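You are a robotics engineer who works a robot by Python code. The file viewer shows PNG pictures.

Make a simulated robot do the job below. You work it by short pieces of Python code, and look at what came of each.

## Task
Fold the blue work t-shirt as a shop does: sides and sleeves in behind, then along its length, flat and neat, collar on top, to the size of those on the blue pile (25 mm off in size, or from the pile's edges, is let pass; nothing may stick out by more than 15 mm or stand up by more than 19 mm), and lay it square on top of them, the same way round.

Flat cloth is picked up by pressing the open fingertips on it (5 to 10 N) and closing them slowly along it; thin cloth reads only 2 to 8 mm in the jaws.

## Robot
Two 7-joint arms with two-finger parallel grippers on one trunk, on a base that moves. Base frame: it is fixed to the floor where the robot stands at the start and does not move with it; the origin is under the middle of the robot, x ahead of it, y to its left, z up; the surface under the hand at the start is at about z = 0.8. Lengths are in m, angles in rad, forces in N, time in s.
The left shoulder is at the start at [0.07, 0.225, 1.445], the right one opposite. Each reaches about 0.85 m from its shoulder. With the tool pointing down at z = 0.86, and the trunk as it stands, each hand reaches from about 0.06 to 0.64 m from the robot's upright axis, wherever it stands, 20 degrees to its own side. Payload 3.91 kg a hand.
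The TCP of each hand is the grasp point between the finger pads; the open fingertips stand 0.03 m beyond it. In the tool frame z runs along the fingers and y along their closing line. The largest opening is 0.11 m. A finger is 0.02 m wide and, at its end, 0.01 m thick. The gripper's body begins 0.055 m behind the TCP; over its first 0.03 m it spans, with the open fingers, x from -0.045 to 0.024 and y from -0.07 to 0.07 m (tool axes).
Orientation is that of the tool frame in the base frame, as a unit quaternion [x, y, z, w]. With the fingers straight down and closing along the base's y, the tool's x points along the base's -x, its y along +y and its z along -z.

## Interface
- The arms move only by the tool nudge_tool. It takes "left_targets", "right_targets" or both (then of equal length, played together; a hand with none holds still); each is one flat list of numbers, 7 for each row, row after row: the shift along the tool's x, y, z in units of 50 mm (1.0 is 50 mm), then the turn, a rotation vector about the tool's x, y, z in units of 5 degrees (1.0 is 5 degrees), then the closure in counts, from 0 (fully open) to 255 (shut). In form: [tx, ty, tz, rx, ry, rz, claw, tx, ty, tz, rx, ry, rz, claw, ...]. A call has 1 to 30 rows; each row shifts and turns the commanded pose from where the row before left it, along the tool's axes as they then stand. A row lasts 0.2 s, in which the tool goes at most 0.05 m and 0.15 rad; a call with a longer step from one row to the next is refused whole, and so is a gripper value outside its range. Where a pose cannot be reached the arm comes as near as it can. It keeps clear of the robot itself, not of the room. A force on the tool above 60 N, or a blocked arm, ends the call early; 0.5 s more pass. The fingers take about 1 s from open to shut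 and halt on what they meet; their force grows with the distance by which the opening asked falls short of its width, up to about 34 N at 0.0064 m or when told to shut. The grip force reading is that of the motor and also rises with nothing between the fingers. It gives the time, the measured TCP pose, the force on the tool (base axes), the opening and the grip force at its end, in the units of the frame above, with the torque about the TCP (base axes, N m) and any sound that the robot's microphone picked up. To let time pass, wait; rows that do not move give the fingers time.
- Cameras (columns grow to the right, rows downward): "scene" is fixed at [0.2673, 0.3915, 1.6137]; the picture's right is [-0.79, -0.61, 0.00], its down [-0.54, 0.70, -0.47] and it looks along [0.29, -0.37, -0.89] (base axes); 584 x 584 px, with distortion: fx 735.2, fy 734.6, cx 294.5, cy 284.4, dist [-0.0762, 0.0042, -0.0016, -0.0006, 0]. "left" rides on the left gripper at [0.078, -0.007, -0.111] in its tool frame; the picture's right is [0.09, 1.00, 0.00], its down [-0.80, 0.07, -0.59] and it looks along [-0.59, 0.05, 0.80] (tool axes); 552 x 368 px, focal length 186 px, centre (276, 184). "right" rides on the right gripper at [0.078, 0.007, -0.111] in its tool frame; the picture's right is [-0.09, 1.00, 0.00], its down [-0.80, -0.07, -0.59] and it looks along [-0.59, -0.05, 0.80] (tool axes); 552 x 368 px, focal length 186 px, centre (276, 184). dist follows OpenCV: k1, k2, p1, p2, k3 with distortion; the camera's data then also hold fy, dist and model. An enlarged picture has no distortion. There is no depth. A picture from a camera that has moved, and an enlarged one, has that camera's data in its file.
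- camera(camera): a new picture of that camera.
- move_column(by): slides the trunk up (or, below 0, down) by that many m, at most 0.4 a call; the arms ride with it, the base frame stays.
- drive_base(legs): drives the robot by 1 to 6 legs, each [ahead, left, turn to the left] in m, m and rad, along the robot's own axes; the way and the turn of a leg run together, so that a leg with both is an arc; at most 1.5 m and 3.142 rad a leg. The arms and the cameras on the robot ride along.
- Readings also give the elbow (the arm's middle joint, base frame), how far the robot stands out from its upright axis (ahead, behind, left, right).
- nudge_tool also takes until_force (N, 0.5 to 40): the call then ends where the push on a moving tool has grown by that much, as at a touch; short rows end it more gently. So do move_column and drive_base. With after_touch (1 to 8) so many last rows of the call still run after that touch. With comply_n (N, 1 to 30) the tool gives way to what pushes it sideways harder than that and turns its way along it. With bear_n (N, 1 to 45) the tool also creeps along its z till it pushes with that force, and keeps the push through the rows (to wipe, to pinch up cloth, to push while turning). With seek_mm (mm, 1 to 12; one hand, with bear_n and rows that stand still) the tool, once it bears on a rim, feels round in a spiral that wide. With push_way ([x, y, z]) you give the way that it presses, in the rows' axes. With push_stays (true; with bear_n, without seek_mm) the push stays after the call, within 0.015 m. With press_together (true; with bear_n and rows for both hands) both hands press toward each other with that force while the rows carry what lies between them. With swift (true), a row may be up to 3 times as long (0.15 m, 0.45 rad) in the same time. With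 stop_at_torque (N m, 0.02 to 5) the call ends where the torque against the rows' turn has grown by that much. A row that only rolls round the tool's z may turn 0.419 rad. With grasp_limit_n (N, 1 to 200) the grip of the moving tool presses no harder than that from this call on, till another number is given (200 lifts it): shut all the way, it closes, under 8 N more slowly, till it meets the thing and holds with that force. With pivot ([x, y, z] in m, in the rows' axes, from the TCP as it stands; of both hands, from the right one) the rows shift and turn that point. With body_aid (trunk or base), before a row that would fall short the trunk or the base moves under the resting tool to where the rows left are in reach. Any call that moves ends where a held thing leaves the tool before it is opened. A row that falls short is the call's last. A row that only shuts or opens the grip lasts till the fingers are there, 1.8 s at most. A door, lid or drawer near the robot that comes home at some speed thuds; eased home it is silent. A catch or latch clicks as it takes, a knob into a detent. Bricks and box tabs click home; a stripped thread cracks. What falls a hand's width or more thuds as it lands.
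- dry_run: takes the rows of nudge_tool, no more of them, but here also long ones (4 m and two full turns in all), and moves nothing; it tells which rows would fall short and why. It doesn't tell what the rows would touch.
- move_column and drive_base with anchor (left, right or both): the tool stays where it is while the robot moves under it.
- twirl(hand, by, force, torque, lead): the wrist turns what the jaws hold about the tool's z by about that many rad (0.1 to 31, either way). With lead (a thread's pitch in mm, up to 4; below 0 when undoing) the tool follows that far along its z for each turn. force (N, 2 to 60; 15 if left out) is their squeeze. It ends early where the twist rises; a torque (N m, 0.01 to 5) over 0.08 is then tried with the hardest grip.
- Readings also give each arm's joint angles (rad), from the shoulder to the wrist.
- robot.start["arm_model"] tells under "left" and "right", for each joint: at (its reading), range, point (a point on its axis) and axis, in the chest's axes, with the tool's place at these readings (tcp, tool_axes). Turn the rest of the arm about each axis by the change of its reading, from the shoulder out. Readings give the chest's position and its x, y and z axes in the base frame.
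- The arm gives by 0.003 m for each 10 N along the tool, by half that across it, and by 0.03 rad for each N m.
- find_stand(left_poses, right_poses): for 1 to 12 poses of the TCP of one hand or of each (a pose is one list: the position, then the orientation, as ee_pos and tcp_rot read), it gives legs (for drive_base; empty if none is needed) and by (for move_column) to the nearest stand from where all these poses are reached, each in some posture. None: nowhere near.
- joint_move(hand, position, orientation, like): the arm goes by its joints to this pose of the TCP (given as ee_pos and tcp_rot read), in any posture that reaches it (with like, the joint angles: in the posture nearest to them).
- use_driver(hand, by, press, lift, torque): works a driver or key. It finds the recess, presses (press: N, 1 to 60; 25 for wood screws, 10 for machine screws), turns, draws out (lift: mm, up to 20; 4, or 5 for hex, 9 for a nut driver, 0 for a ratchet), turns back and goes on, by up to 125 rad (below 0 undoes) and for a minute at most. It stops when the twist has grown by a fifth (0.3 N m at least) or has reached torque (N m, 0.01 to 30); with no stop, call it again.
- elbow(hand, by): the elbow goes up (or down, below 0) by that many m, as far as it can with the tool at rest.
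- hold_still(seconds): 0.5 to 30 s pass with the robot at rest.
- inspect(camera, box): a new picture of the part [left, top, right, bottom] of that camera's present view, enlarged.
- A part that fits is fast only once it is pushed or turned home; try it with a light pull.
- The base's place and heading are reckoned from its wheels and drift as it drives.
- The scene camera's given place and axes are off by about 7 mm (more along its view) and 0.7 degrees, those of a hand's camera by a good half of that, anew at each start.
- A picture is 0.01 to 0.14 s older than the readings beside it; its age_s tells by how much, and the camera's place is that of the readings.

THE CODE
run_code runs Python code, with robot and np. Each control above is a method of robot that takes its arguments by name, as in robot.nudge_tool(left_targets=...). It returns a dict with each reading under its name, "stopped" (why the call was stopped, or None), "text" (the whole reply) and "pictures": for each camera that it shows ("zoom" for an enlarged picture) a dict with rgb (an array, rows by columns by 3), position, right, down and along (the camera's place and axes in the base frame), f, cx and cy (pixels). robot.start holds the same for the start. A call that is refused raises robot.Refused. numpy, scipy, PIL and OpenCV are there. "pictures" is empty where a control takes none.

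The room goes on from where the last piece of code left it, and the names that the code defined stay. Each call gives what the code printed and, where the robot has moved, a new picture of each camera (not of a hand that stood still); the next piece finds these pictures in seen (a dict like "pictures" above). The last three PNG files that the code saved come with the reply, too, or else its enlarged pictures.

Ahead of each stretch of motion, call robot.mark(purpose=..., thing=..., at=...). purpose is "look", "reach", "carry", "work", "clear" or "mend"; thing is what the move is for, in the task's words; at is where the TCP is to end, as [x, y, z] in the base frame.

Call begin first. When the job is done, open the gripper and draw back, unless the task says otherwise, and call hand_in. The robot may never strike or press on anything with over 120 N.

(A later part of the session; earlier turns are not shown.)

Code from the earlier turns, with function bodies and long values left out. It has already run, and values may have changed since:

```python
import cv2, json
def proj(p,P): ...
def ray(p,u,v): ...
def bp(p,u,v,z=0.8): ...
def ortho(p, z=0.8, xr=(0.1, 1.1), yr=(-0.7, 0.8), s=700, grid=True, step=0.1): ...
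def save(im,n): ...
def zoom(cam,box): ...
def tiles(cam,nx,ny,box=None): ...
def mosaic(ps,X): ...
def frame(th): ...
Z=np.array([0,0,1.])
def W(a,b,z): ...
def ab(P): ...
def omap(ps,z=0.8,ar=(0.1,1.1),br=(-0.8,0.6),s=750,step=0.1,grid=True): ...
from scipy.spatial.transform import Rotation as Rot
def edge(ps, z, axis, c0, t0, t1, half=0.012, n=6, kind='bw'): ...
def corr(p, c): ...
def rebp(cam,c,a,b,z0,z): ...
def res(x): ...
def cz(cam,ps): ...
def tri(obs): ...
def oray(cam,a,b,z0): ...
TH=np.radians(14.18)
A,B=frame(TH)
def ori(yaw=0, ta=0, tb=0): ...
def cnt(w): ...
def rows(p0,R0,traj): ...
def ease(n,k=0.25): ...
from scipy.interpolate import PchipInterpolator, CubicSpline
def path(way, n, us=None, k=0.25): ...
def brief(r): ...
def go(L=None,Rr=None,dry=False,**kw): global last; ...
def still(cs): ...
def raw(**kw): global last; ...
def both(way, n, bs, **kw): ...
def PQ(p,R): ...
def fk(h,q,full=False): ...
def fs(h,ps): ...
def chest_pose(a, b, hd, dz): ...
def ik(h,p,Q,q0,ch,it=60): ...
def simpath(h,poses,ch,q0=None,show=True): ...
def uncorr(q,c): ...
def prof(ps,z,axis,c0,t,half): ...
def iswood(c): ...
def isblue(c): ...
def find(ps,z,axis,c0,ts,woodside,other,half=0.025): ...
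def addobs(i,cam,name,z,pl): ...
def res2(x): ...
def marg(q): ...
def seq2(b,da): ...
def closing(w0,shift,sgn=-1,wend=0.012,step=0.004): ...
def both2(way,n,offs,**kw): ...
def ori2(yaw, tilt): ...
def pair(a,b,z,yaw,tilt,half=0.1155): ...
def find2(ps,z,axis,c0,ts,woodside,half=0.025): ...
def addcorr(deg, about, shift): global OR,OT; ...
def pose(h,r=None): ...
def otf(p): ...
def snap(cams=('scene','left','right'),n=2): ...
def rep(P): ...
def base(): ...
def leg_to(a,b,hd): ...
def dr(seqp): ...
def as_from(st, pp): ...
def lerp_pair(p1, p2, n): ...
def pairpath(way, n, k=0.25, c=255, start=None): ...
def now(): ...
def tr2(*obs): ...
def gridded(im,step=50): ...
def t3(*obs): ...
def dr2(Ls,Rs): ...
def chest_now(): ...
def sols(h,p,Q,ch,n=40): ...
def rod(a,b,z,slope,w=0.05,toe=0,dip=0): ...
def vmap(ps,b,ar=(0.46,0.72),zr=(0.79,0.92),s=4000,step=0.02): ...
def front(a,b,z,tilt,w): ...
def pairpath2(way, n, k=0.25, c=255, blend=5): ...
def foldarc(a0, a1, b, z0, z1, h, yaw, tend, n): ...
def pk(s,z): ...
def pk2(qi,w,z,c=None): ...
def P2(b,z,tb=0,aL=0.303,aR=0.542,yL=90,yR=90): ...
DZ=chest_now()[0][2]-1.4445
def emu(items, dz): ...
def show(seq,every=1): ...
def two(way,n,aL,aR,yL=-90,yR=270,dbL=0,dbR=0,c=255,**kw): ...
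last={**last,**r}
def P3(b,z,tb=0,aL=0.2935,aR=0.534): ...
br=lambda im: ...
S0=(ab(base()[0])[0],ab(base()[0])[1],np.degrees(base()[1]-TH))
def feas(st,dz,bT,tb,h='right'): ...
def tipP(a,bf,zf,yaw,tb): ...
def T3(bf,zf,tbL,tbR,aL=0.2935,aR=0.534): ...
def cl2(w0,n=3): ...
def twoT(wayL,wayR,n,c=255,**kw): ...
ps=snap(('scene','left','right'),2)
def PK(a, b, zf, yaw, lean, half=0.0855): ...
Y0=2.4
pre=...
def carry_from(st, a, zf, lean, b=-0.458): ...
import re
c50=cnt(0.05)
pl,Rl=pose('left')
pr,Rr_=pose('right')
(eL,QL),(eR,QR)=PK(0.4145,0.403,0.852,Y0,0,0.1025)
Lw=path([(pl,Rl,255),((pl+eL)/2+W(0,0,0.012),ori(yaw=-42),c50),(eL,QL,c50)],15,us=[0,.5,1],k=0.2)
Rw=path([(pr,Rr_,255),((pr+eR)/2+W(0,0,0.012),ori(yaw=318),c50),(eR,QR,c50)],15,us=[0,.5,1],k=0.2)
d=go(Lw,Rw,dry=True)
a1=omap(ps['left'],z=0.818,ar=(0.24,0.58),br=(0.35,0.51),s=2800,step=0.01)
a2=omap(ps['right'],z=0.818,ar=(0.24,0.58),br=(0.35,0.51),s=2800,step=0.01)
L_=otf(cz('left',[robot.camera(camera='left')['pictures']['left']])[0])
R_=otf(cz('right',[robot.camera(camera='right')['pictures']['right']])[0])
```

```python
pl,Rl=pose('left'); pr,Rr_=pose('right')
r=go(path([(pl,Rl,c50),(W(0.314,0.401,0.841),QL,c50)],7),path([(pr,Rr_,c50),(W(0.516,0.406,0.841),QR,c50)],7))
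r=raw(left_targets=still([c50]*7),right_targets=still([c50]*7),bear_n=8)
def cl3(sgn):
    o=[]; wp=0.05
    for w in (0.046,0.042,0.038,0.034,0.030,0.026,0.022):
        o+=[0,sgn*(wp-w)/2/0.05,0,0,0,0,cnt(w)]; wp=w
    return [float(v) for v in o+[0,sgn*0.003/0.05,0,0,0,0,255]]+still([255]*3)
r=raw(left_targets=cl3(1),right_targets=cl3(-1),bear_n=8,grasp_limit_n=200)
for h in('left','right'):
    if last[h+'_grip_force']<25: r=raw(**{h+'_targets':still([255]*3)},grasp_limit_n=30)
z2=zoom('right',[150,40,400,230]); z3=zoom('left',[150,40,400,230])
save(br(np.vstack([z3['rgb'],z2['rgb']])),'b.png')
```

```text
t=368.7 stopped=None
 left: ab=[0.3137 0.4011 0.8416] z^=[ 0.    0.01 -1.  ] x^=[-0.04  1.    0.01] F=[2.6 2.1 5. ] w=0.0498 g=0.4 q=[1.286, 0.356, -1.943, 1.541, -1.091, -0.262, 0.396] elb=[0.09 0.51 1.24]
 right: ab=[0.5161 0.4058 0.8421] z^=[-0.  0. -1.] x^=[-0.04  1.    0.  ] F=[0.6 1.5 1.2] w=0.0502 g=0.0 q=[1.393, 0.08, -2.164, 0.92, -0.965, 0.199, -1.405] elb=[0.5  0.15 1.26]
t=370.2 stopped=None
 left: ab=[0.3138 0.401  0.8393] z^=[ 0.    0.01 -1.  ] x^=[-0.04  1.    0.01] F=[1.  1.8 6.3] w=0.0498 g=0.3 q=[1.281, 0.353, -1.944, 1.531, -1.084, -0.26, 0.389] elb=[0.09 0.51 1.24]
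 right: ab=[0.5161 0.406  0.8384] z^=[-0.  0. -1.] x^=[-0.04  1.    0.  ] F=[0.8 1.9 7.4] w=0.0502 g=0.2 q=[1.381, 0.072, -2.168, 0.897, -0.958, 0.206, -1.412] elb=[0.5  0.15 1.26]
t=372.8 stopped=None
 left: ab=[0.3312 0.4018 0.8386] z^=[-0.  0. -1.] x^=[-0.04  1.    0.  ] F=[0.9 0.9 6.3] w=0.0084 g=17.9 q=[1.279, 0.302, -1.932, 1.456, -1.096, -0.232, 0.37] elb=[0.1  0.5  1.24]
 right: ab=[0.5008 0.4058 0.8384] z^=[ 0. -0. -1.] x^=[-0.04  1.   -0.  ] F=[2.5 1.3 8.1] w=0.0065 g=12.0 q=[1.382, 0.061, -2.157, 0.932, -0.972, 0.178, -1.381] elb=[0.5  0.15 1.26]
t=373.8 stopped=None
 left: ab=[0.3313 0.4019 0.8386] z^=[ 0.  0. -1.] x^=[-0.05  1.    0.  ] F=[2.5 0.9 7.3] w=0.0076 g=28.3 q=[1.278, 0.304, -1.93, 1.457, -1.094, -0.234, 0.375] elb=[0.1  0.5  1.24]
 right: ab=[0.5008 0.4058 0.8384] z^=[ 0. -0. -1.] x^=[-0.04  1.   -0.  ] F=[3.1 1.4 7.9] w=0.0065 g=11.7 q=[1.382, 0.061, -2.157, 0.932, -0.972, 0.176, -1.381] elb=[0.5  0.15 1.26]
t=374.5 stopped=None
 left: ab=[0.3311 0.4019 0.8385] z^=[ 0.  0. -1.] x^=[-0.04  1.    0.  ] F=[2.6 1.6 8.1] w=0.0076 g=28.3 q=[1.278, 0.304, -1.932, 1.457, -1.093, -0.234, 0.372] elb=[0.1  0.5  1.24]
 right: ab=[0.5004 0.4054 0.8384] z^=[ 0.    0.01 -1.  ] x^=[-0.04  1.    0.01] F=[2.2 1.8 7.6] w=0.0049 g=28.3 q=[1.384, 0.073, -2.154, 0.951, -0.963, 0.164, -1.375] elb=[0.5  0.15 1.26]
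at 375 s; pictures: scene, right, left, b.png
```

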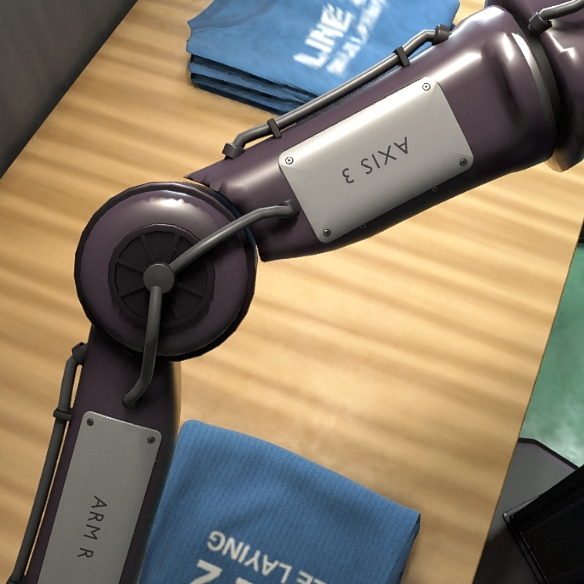

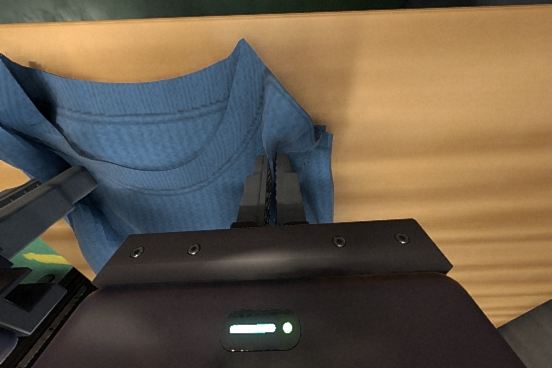

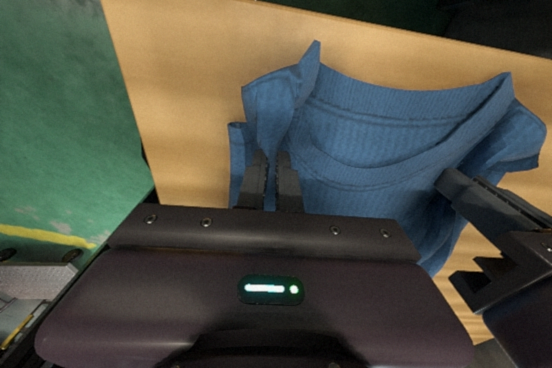

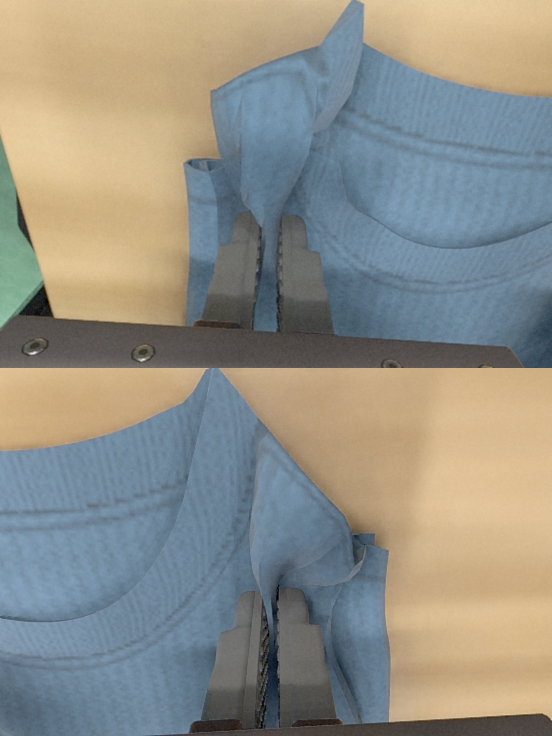

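```python
ps=snap(('left','right'),3)
a1=omap(ps['left'],z=0.808,ar=(0.24,0.58),br=(0.33,0.51),s=2800,step=0.01); a2=omap(ps['right'],z=0.808,ar=(0.24,0.58),br=(0.33,0.51),s=2800,step=0.01)
save(br(np.hstack([a1,a2])),'a.png')
z2=zoom('right',[250,100,360,200]); z3=zoom('left',[200,95,310,195])
save(br(np.hstack([z3['rgb'],z2['rgb']])),'b.png')
```

```text
at 375 s; pictures: a.png, b.png
```

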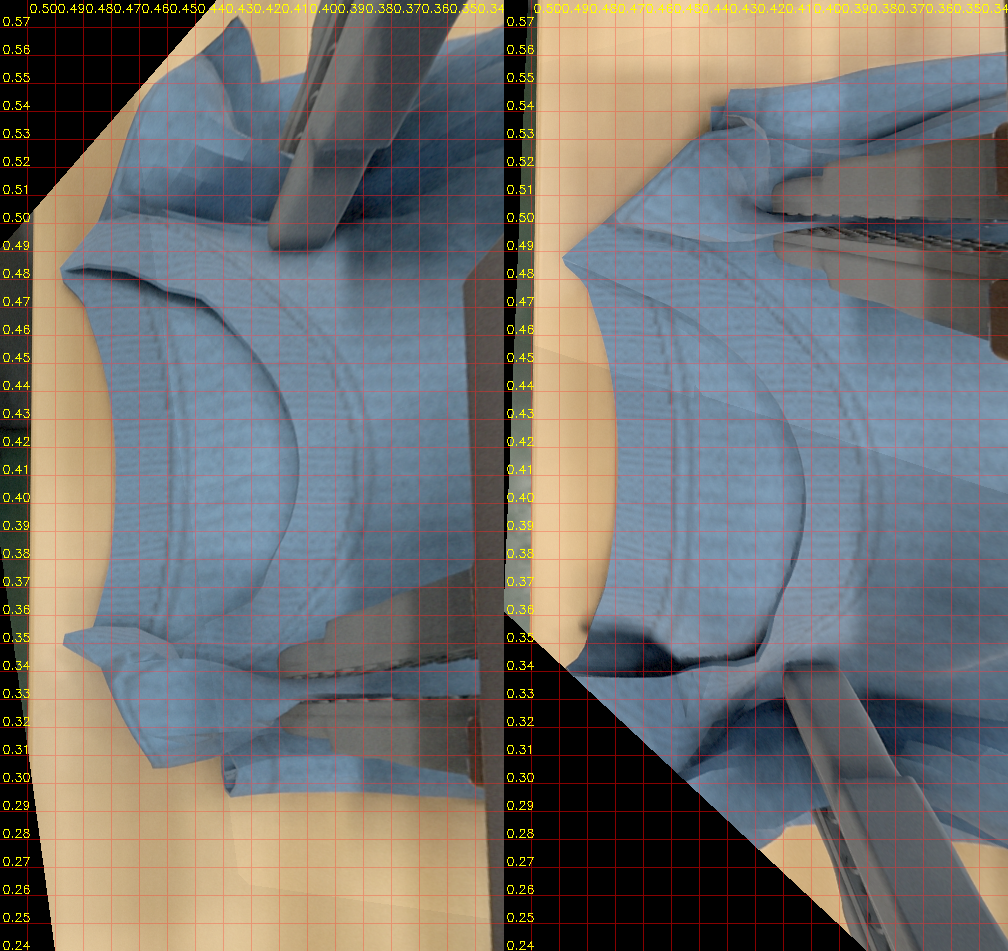

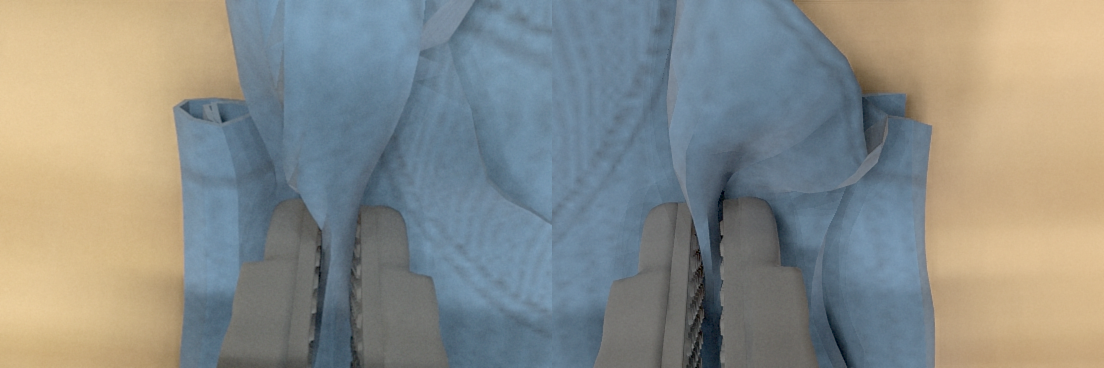

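```python
robot.mark(purpose="mend",thing="folded blue work t-shirt: the pinch missed the hem, spread the corners flat again",at=rep(W(0.516,0.406,0.87)))
def op3(sgn):
    o=[0,0,0,0,0,0,cnt(0.016)]; wp=0.016
    for w in (0.021,0.026,0.031,0.036,0.041,0.046,0.051):
        o+=[0,-sgn*(w-wp)/2/0.05,0,0,0,0,cnt(w)]; wp=w
    return [float(v) for v in o]+still([cnt(0.051)]*2)
r=raw(left_targets=op3(1),right_targets=op3(-1),bear_n=4,grasp_limit_n=200)
pl,Rl=pose('left'); pr,Rr_=pose('right'); c51=cnt(0.051)
r=go(path([(pl,Rl,c51),(pl+Z*0.032,Rl,c51)],5),path([(pr,Rr_,c51),(pr+Z*0.032,Rr_,c51)],5))
ps=snap(('left','right'),3)
a1=omap(ps['left'],z=0.812,ar=(0.24,0.58),br=(0.33,0.51),s=2800,step=0.01); a2=omap(ps['right'],z=0.812,ar=(0.24,0.58),br=(0.33,0.51),s=2800,step=0.01)
save(br(np.hstack([a1,a2])),'a.png')
```

```text
t=377.9 stopped=None
 left: ab=[0.3134 0.4011 0.8406] z^=[ 0. -0. -1.] x^=[-0.04  1.   -0.  ] F=[5.6 1.5 3.9] w=0.0517 g=0.1 q=[1.279, 0.361, -1.936, 1.538, -1.089, -0.262, 0.384] elb=[0.09 0.51 1.24]
 right: ab=[0.5162 0.4063 0.8384] z^=[-0.01 -0.   -1.  ] x^=[-0.04  1.   -0.  ] F=[-0.2  0.4  3.8] w=0.0509 g=0.2 q=[1.381, 0.066, -2.168, 0.888, -0.965, 0.211, -1.415] elb=[0.5  0.15 1.26]
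t=379.4 stopped=None
 left: ab=[0.3134 0.4017 0.872 ] z^=[ 0. -0. -1.] x^=[-0.04  1.   -0.  ] F=[2.7 2.  0.5] w=0.0513 g=0.0 q=[1.33, 0.393, -1.895, 1.618, -1.159, -0.246, 0.431] elb=[0.08 0.51 1.25]
 right: ab=[0.5168 0.4058 0.8688] z^=[-0. -0. -1.] x^=[-0.04  1.   -0.  ] F=[ 1.6  0.9 -1.7] w=0.0509 g=0.0 q=[1.45, 0.117, -2.135, 1.0, -1.011, 0.194, -1.388] elb=[0.51 0.14 1.28]
at 379 s; pictures: scene, right, left, a.png
```

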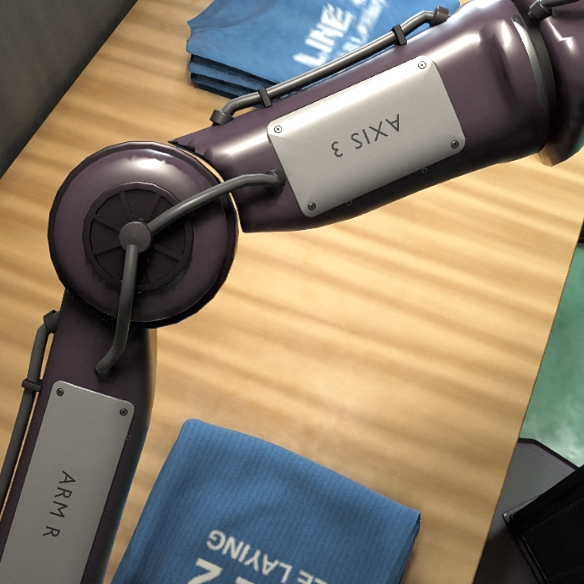

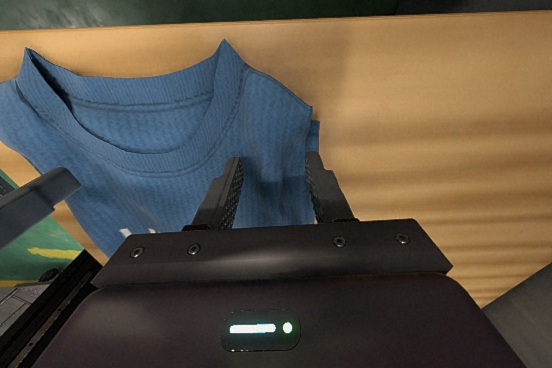

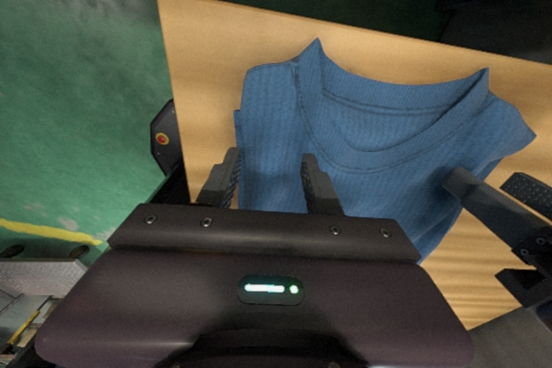

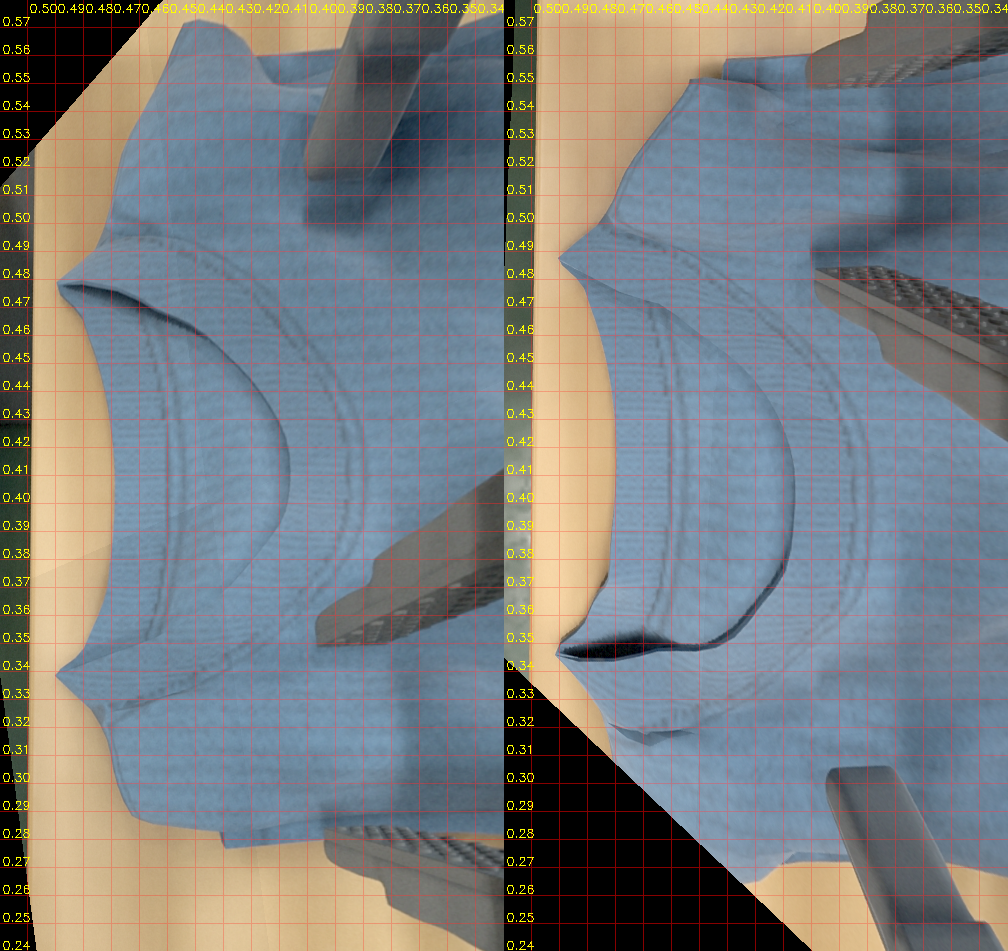

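```python
zl=otf(cz('left',[zoom('left',[420,50,552,200])])[0]); zr=otf(cz('right',[zoom('right',[200,30,360,200])])[0])
save(np.hstack([gridded(br(zl['rgb'])),gridded(br(zr['rgb']))]),'a.png')
L_=otf(cz('left',[robot.camera(camera='left')['pictures']['left']])[0]); R_=otf(cz('right',[robot.camera(camera='right')['pictures']['right']])[0])
print('near neck',t3((L_,317,37),(R_,26,47))); print('far neck',t3((L_,488,67),(R_,224,39))); print('far corner',t3((L_,536,137),(R_,312,106)))
# edge grip: inner pad's tip edge stays at (ai,b,zi); side=-1 near (left hand), +1 far (right hand)
def EG(side,ai,b,zi,w,dz=0.007):
    t=np.degrees(np.arcsin(min(dz/(w+0.01),0.30)))
    Q=Rot.from_rotvec(Z*np.radians(Y0))*ori(ta=-side*t)
    return (W(ai,b,zi)+Q.apply([0,side*w/2,-0.03]),Q,cnt(w))
for w in (0.056,0.03,0.014):
    l=EG(-1,0.325,0.404,0.8085,w); r_=EG(1,0.511,0.409,0.8085,w)
    print(w,np.round(ab(l[0]),3),np.round(ab(r_[0]),3),'outer tips',np.round(ab(l[0]+l[1].apply([0,-w/2-0.01,0.03])),4),np.round(ab(r_[0]+r_[1].apply([0,w/2+0.01,0.03])),4))
d=go([EG(-1,0.325,0.404,0.8085,w) for w in (0.056,0.03,0.014)],[EG(1,0.511,0.409,0.8085,w) for w in (0.056,0.03,0.014)],dry=True)
```

```text
near neck ([0.339, 0.491, 0.805], [0.0007, 0.0007])
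far neck ([0.486, 0.49, 0.804], [0.0002, 0.0002])
far corner ([0.549, 0.447, 0.827], [0.0006, 0.0006])
0.056 [0.294 0.403 0.835] [0.542 0.41  0.835] outer tips [0.2594 0.4013 0.8015] [0.5766 0.4117 0.8015]
0.03 [0.305 0.403 0.835] [0.531 0.41  0.835] outer tips [0.2857 0.4024 0.8015] [0.5503 0.4106 0.8015]
0.014 [0.31  0.403 0.835] [0.526 0.41  0.835] outer tips [0.3021 0.403  0.8015] [0.5339 0.41   0.8015]
every row is in reach
at 379 s; pictures: scene, a.png
```

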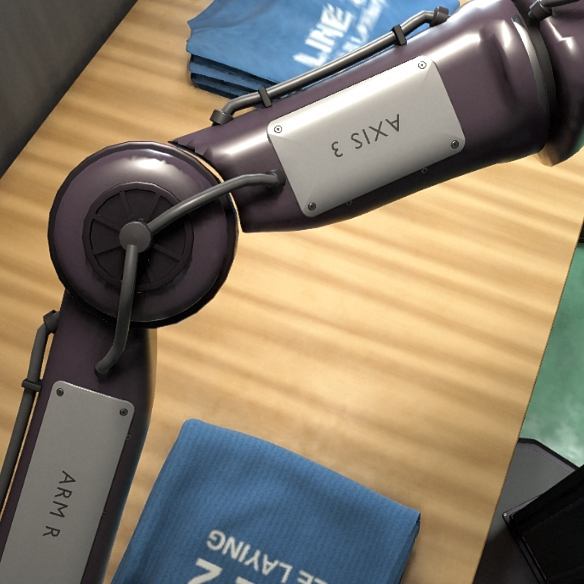

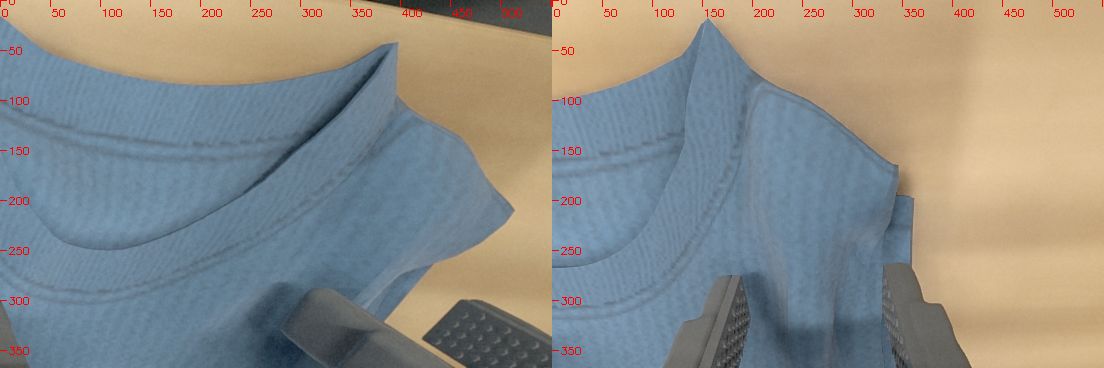

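```python
pl,Rl=pose('left'); pr,Rr_=pose('right'); w0=0.054
EL=lambda w,z=0.8085:EG(-1,0.320,0.405,z,w); ER=lambda w,z=0.8085:EG(1,0.514,0.409,z,w)
Lw=path([(pl,Rl,c51),EL(w0,0.836),EL(w0,0.8115)],9,us=[0,.5,1]); Rw=path([(pr,Rr_,c51),ER(w0,0.836),ER(w0,0.8115)],9,us=[0,.5,1])
robot.mark(purpose="reach",thing="folded blue work t-shirt: both side edges at the open end, hem included",at=rep(ER(w0)[0]))
r=go(Lw,Rw)
r=raw(left_targets=still([cnt(w0)]*7),right_targets=still([cnt(w0)]*7),bear_n=7)
for h,sd in(('left',-1),('right',1)):
    p,R=pose(h); print(h,'inner tip',np.round(ab(p+R.apply([0,-sd*w0/2,0.03])),4),'outer tip',np.round(ab(p+R.apply([0,sd*(w0/2+0.01),0.03])),4))
z2=zoom('right',[170,60,390,230]); z3=zoom('left',[170,60,390,230])
save(br(np.vstack([z3['rgb'],z2['rgb']])),'b.png')
```

```text
t=381.8 stopped=None
 left: ab=[0.29   0.4035 0.8384] z^=[ 0.11  0.01 -0.99] x^=[-0.04  1.    0.01] F=[1.7 2.7 4.6] w=0.0536 g=0.2 q=[1.255, 0.515, -1.948, 1.7, -0.96, -0.384, 0.333] elb=[0.04 0.52 1.24]
 right: ab=[0.5446 0.4114 0.8386] z^=[-0.11 -0.   -0.99] x^=[-0.04  1.    0.  ] F=[0.9 0.6 0.6] w=0.054 g=0.1 q=[1.342, 0.019, -2.208, 0.648, -0.962, 0.443, -1.552] elb=[0.48 0.16 1.25]
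t=383.4 stopped=None
 left: ab=[0.2903 0.4034 0.8357] z^=[ 0.11  0.01 -0.99] x^=[-0.04  1.    0.01] F=[1.2 2.1 6. ] w=0.0536 g=0.1 q=[1.25, 0.511, -1.95, 1.689, -0.953, -0.384, 0.326] elb=[0.04 0.52 1.23]
 right: ab=[0.5448 0.4116 0.8352] z^=[-0.12  0.   -0.99] x^=[-0.04  1.    0.01] F=[2.  0.3 6.1] w=0.054 g=0.1 q=[1.328, 0.005, -2.218, 0.616, -0.955, 0.461, -1.555] elb=[0.48 0.16 1.24]
left inner tip [0.3204 0.4048 0.8089] outer tip [0.2569 0.4022 0.8018]
right inner tip [0.5145 0.4105 0.8085] outer tip [0.578  0.4131 0.8011]
at 383 s; pictures: scene, right, left, b.png
```

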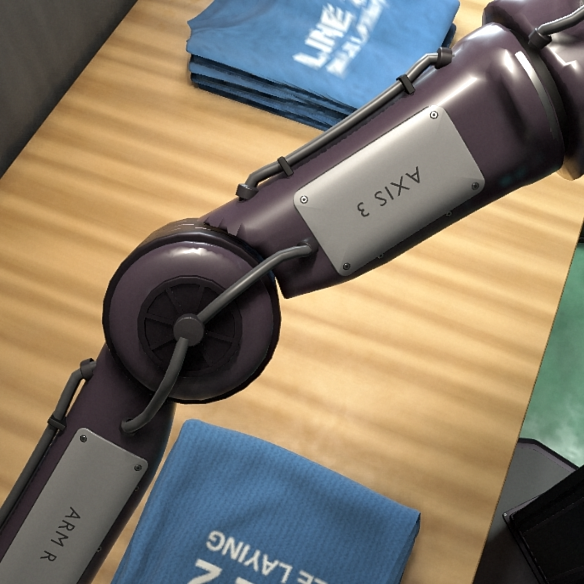

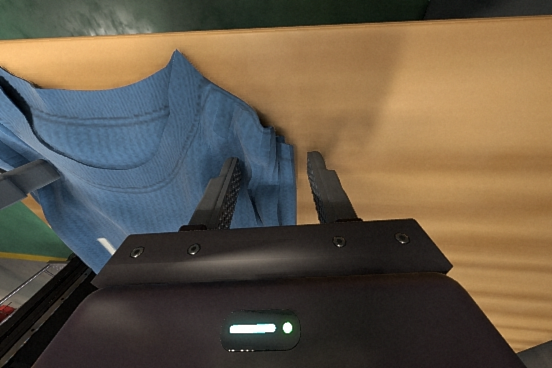

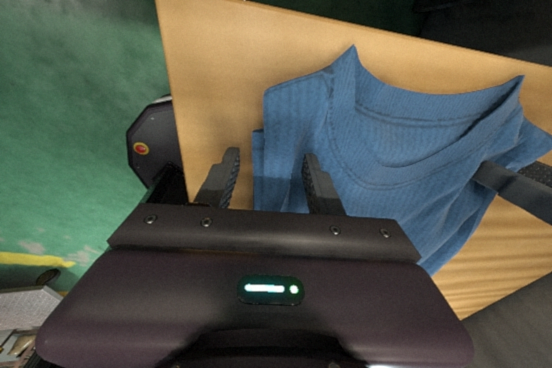

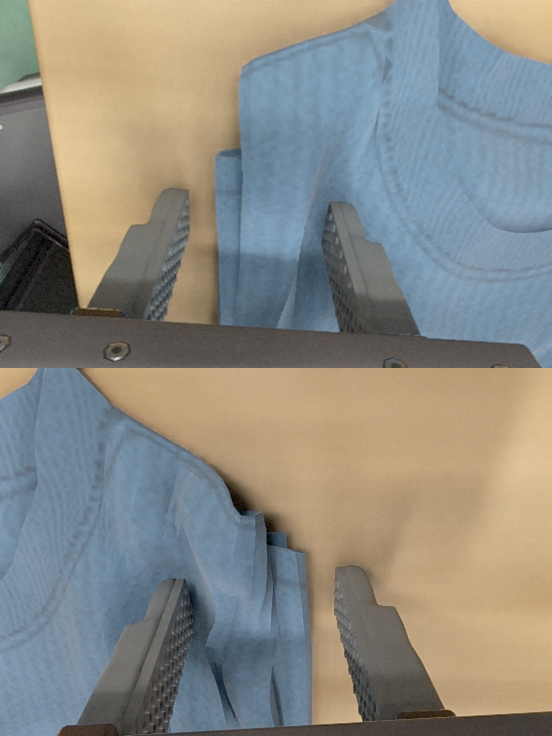

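```python
ws=[0.049,0.044,0.040,0.036,0.032,0.028,0.024,0.020]
def crow(E):
    tr=[E(w) for w in ws]+[E(0.015)[:2]+(255,)]
    return rows(*E(w0)[:2],tr)+still([255]*3)
r=raw(left_targets=crow(EL),right_targets=crow(ER),bear_n=6,grasp_limit_n=200)
for h in('left','right'):
    if last[h+'_grip_force']<25: r=raw(**{h+'_targets':still([255]*3)},grasp_limit_n=30)
z2=zoom('right',[170,60,390,230]); z3=zoom('left',[170,60,390,230])
save(br(np.vstack([z3['rgb'],z2['rgb']])),'b.png')
```

```text
t=386.0 stopped=None
 left: ab=[0.305  0.4049 0.8369] z^=[ 0.28  0.02 -0.96] x^=[-0.04  1.    0.01] F=[2.  1.4 8.1] w=0.008 g=20.1 q=[1.222, 0.602, -1.965, 1.758, -0.724, -0.469, 0.197] elb=[0.02 0.53 1.23]
 right: ab=[0.5309 0.4124 0.8372] z^=[-0.27 -0.01 -0.96] x^=[-0.04  1.    0.01] F=[2.1 0.8 6.8] w=0.0076 g=23.8 q=[1.281, -0.065, -2.297, 0.435, -0.953, 0.738, -1.606] elb=[0.46 0.17 1.23]
t=386.7 stopped=None
 left: ab=[0.3047 0.4047 0.8369] z^=[ 0.28  0.02 -0.96] x^=[-0.04  1.    0.  ] F=[2.7 3.1 8.5] w=0.0068 g=29.1 q=[1.222, 0.604, -1.965, 1.759, -0.721, -0.469, 0.197] elb=[0.01 0.53 1.23]
 right: ab=[0.5308 0.4124 0.8372] z^=[-0.27 -0.01 -0.96] x^=[-0.04  1.    0.01] F=[1.5 1.1 6.8] w=0.0076 g=23.9 q=[1.281, -0.065, -2.297, 0.435, -0.953, 0.738, -1.606] elb=[0.46 0.17 1.23]
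t=387.5 stopped=None
 left: ab=[0.3048 0.4047 0.8369] z^=[ 0.28  0.02 -0.96] x^=[-0.04  1.    0.  ] F=[2.2 3.  9. ] w=0.0068 g=28.4 q=[1.222, 0.604, -1.965, 1.759, -0.721, -0.469, 0.195] elb=[0.01 0.53 1.23]
 right: ab=[0.5312 0.4125 0.8373] z^=[-0.28 -0.01 -0.96] x^=[-0.04  1.    0.  ] F=[1.1 1.3 6.4] w=0.0072 g=28.9 q=[1.281, -0.066, -2.302, 0.428, -0.949, 0.749, -1.604] elb=[0.46 0.17 1.23]
at 387 s; pictures: scene, right, left, b.png
```

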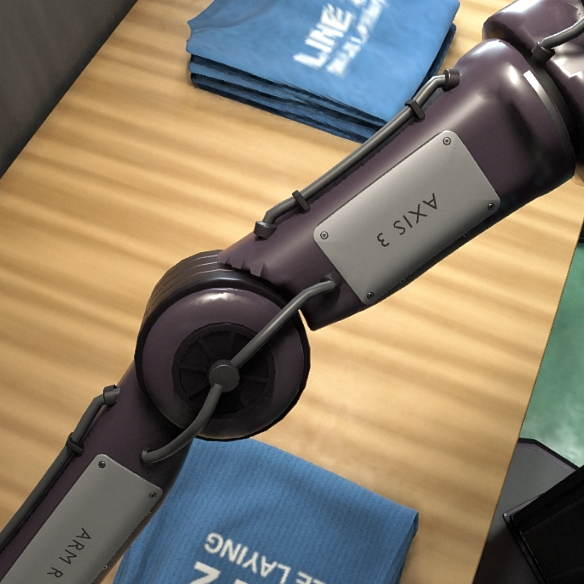

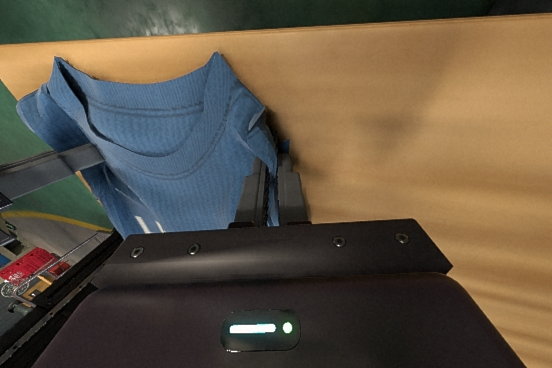

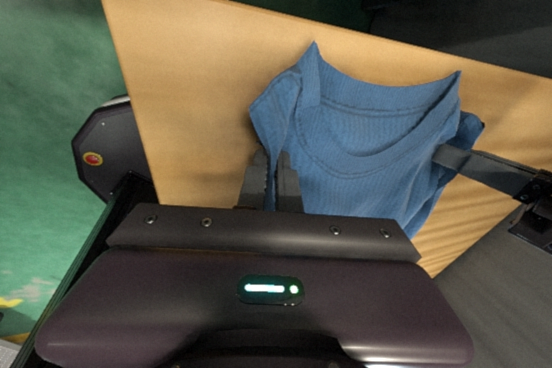

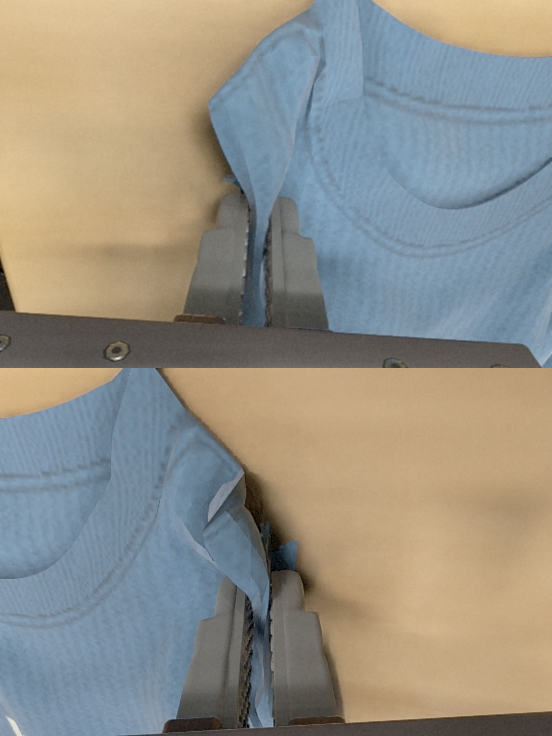

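```python
pl,Rl=pose('left'); pr,Rr_=pose('right')
tl=pl+Rl.apply([0,0,0.03]); tr_=pr+Rr_.apply([0,0,0.03]); O0=(tl+tr_)/2; print(np.round(ab(tl),4),np.round(ab(tr_),4),np.round(ab(O0),4))
def FR(yaw,lean): return Rot.from_rotvec(Z*np.radians(yaw))*Rot.from_rotvec(A*np.radians(lean))
F0=FR(Y0,0); REL=[(F0.inv().apply(p-O0),F0.inv()*R) for p,R in((pl,Rl),(pr,Rr_))]
def PG(a,b,zf,yaw,lean):
    F=FR(yaw,lean); o=W(a,b,zf)
    return tuple((o+F.apply(d),F*Q) for d,Q in REL)
o_=ab(O0)
st=(0.06,-0.33,-9); C=carry_from(st,0.475,1.18,36)
it=[(S0,PG(o_[0],o_[1]-0.008,0.87,Y0,10)),(S0,PG(0.416,0.39,0.95,Y0,20)),(S0,PG(0.418,0.37,1.07,-5,32)),(S0,PG(*C)),(st,PG(0.50,-0.458,1.14,-90,36)),(st,PG(0.63,-0.458,1.0,-90,36)),(st,PG(0.755,-0.458,0.872,-90,15))]
print(re.sub(r'; with body_aid[^)]*','',dr(emu(it,DZ))))
def ppath(way,n,**kw):
    f=PchipInterpolator(kw.get('us') or list(np.linspace(0,1,len(way))),np.array(way,float))
    seq=[PG(*f(s)) for s in ease(n,kw.get('k',0.25))]
    return [s[0]+(255,) for s in seq],[s[1]+(255,) for s in seq]
Lw,Rw=ppath([(*o_,Y0,0),(o_[0],o_[1]-0.008,0.87,Y0,10)],6)
robot.mark(purpose="carry",thing="folded blue work t-shirt: to the blue pile",at=rep(W(0.755,-0.56,0.90)))
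r=go(Lw,Rw)
z2=zoom('right',[100,40,420,240]); z3=zoom('left',[140,40,460,240])
save(br(np.vstack([z3['rgb'],z2['rgb']])),'b.png')
```

```text
[0.3133 0.4052 0.8081] [0.5228 0.4123 0.8085] [0.4181 0.4087 0.8083]
every row is in reach
t=389.1 stopped=None
 left: ab=[0.3061 0.3908 0.8967] z^=[ 0.26  0.18 -0.95] x^=[-0.04  0.98  0.18] F=[ 0.9 -0.1  0.2] w=0.0068 g=28.5 q=[1.306, 0.534, -1.902, 1.925, -1.031, -0.668, 0.466] elb=[0.04 0.53 1.25]
 right: ab=[0.5298 0.3972 0.8962] z^=[-0.29  0.16 -0.95] x^=[-0.05  0.98  0.18] F=[ 1.8  2.3 -0.5] w=0.0065 g=29.5 q=[1.424, 0.36, -1.967, 1.08, -0.934, 0.365, -1.588] elb=[0.55 0.09 1.28]
at 389 s; pictures: scene, right, left, b.png
```

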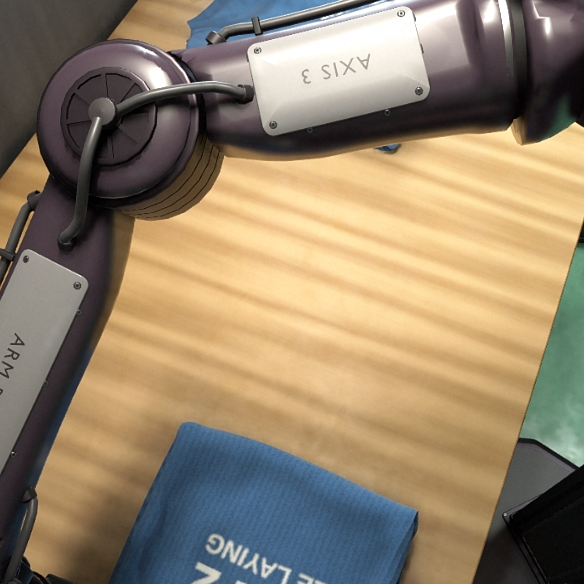

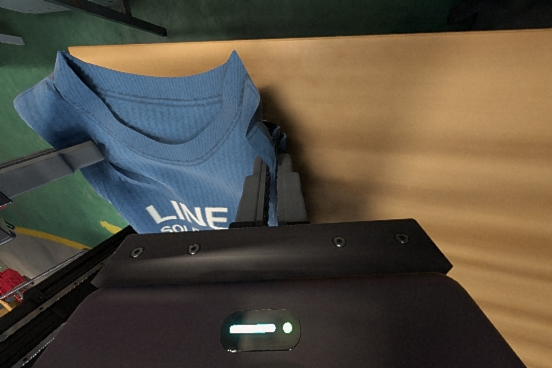

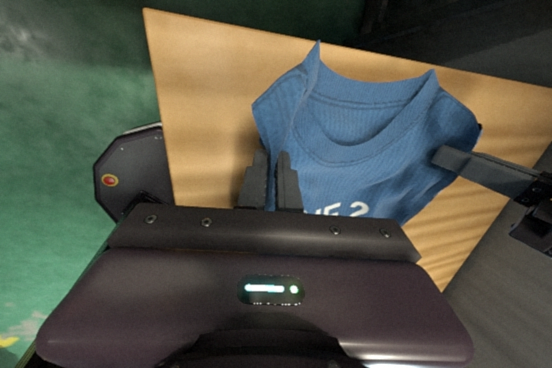

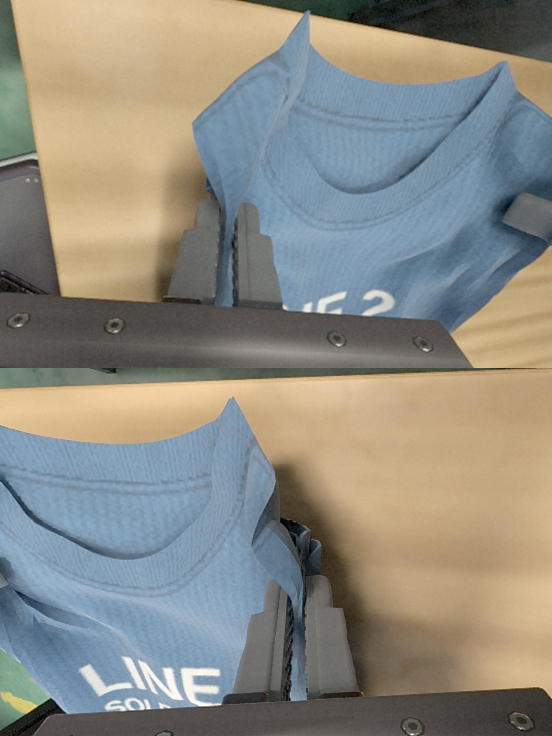

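```python
def proj(p,P):
    d=P-np.array(p['position']); z=d@p['along']; return (p['cx']+p['f']*(d@p['right'])/z, p['cy']+p['f']*(d@p['down'])/z)
ims=[]
for cam,box,aa in (('left',[220,110,320,200],(0.277,0.29,0.31)),('right',[230,100,330,190],(0.559,0.545,0.525))):
    z=otf(cz(cam,[zoom(cam,box)])[0]); im=br(z['rgb']).copy()
    for a in aa:
        for b in (0.428,0.38):
            u,v=proj(z,W(a,b,0.805)); cv2.circle(im,(int(u),int(v)),4,(255,0,0),1)
    ims.append(im)
save(np.hstack(ims),'a.png')
```

```text
at 390 s; pictures: a.png
```

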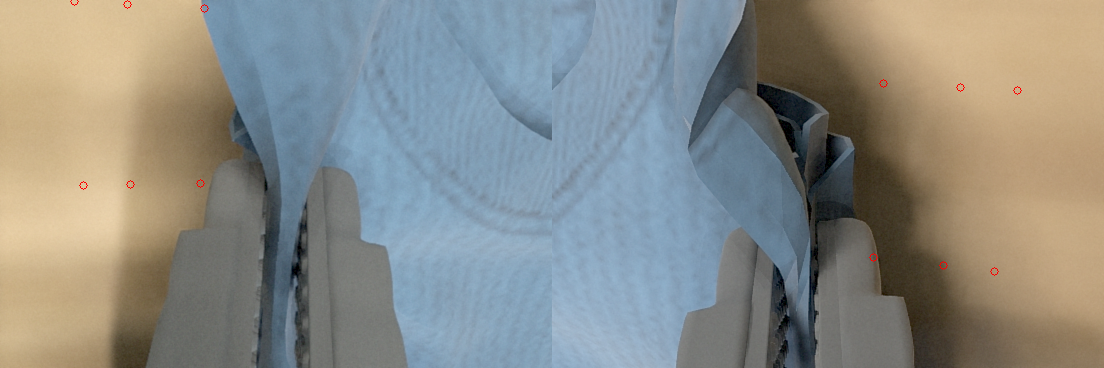

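```python
way=[(o_[0],o_[1]-0.008,0.87,Y0,10),(0.417,0.385,0.97,Y0,23),(0.418,0.365,1.085,-2,33),(0.419,0.342,1.15,-16,35),C]
Lw,Rw=ppath(way,24,us=[0,0.27,0.56,0.78,1])
d=go(Lw,Rw,dry=True)
if 'every row' in d['text']:
    r=go(Lw,Rw)
```

```text
every row is in reach
t=395.4 stopped=None
 left: ab=[0.3117 0.3735 1.2033] z^=[ 0.56  0.31 -0.77] x^=[0.44 0.68 0.59] F=[ 4.5 -0.1  0.4] w=0.0065 g=27.9 q=[2.403, 0.548, -1.883, 2.477, -1.134, -0.15, 0.445] elb=[-0.01  0.48  1.52]
 right: ab=[0.5013 0.2448 1.2026] z^=[ 0.08  0.63 -0.77] x^=[0.45 0.67 0.59] F=[ 2.3  2.5 -1.4] w=0.0061 g=28.6 q=[1.871, 1.356, -1.501, 2.433, -1.152, -0.016, -0.677] elb=[ 0.56 -0.2   1.35]
at 395 s; pictures: scene, right, left
```

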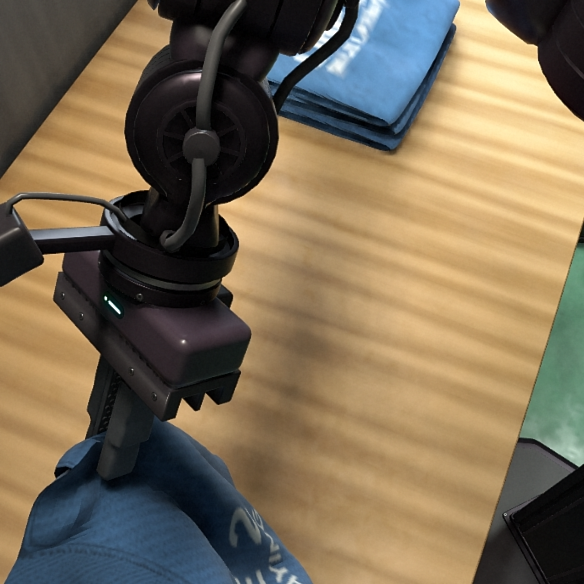

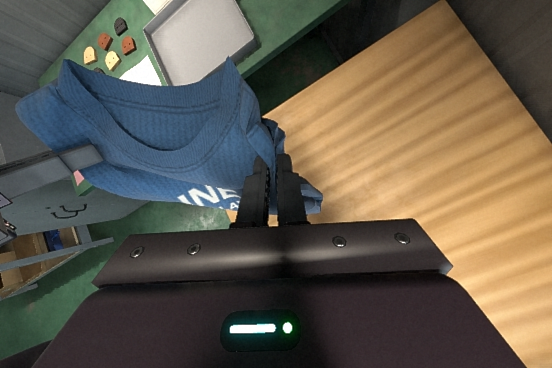

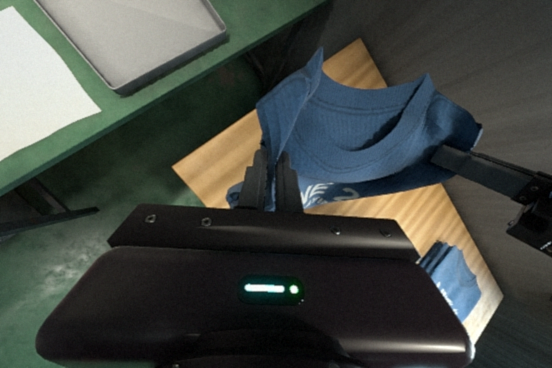

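```python
leg=leg_to(0.06,-0.328,-9); print(leg)
r=robot.drive_base(legs=[leg]); last={**last,**r}; brief(last); print(ab(base()[0]),np.degrees(base()[1]-TH))
ps=snap(('scene','left','right'),2)
a0=omap(ps['scene'],z=0.852,ar=(0.40,0.92),br=(-0.68,-0.24),s=1150,step=0.02)
a1=omap(ps['left'],z=0.852,ar=(0.40,0.92),br=(-0.68,-0.24),s=1150,step=0.02); a2=omap(ps['right'],z=0.852,ar=(0.40,0.92),br=(-0.68,-0.24),s=1150,step=0.02)
save(np.hstack([a0,a1,a2]),'a.png')
```

```text
[-0.14880140313952264, -0.3639319833017746, -0.9822099386246853]
t=399.3 stopped=None
 left: ab=[ 0.4584 -0.3381  1.2027] z^=[ 0.57 -0.29 -0.77] x^=[0.8 0.  0.6] F=[ 3.3 -0.7  2. ] w=0.0065 g=31.4 q=[2.419, 0.538, -1.897, 2.477, -1.122, -0.148, 0.447] elb=[ 0.37 -0.01  1.52]
 right: ab=[ 0.4556 -0.5674  1.2026] z^=[ 0.57  0.28 -0.77] x^=[ 0.81 -0.01  0.59] F=[ 1.7  0.6 -0.9] w=0.0061 g=27.9 q=[1.871, 1.358, -1.501, 2.433, -1.152, -0.014, -0.677] elb=[ 0.12 -0.86  1.35]
[ 0.06377184 -0.31913708  0.        ] -9.274450300414168
at 400 s; pictures: scene, right, left, a.png
```

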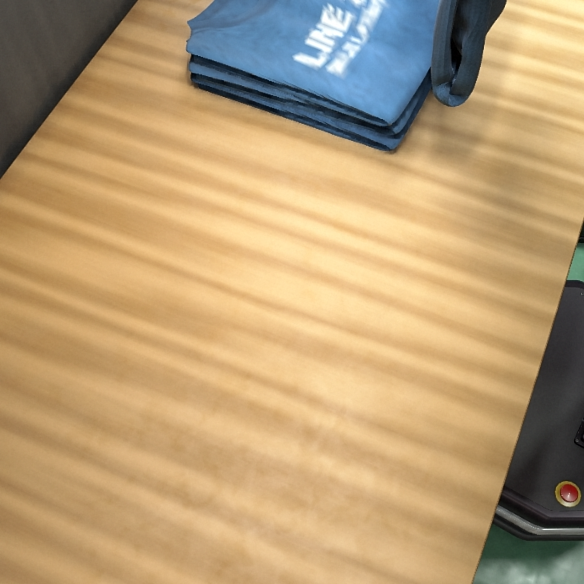

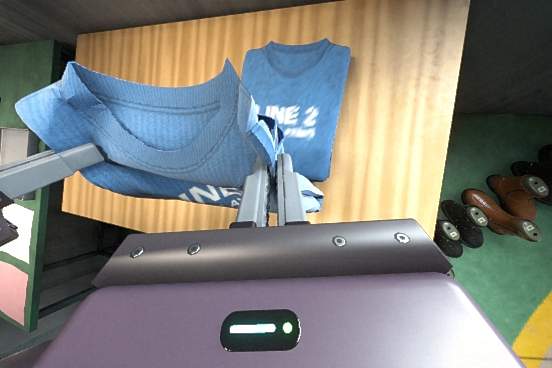

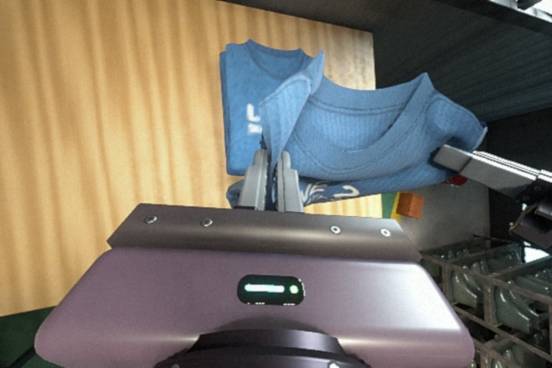

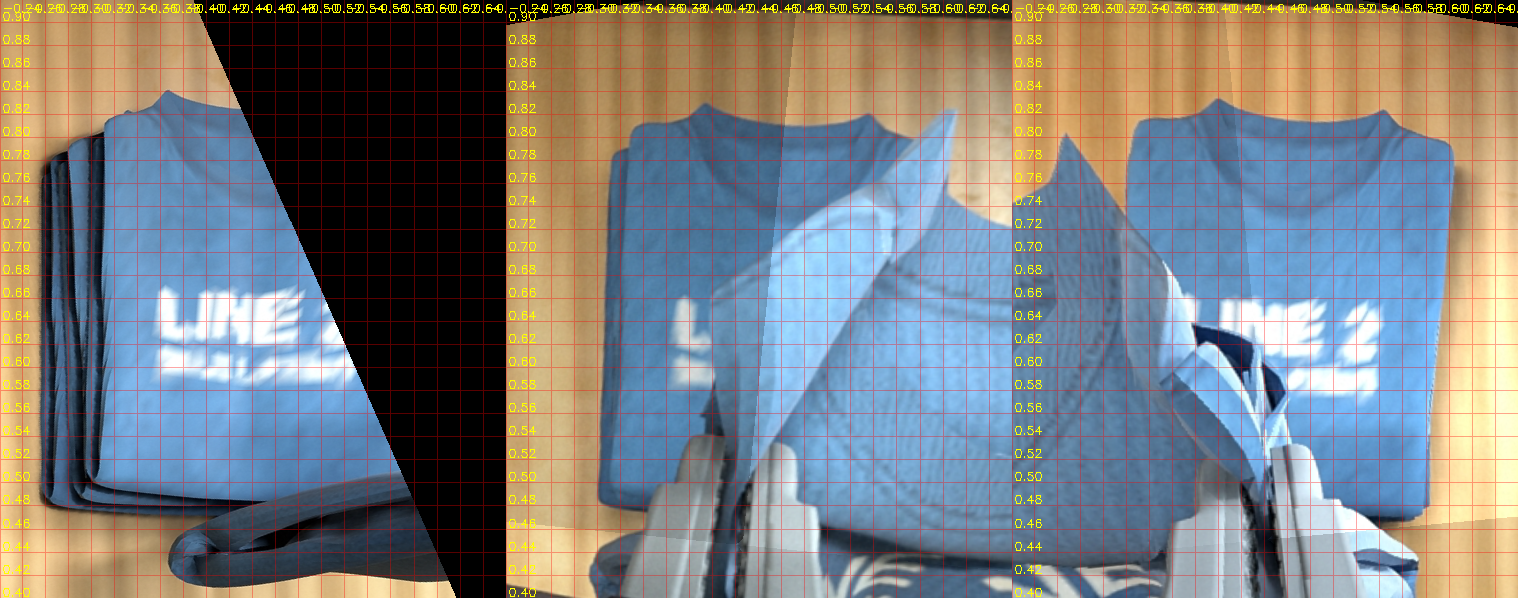

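```python
a1=omap(ps['left'],z=0.8,ar=(0.15,1.05),br=(-1.1,0.3),s=560,step=0.1); a2=omap(ps['right'],z=0.8,ar=(0.15,1.05),br=(-1.1,0.3),s=560,step=0.1)
save(np.vstack([a1,a2]),'a.png')
for h in('left','right'):
    e=find2(ps[h],0.8,0,0.96,np.arange(-0.9,0.2,0.05),-1,half=0.07); 
    if len(e)>2: print(h,'far',np.round(e,3).tolist(),np.degrees(np.polyfit(e[:,1],e[:,0],1)[0]))
    e=find2(ps[h],0.8,1,-0.98,np.arange(0.3,0.95,0.05),1,half=0.07)
    if len(e)>2: print(h,'right end',np.round(e,3).tolist(),-np.degrees(np.polyfit(e[:,0],e[:,1],1)[0]))
```

```text
left far [[0.945, -0.85], [0.947, -0.8], [0.949, -0.75]] 2.40642273954954
right far [[0.977, -0.15], [0.979, -0.1], [0.981, -0.05], [0.983, 0.0], [0.986, 0.05], [0.988, 0.1], [0.989, 0.15]] 2.340941848681826
at 400 s; pictures: a.png
```

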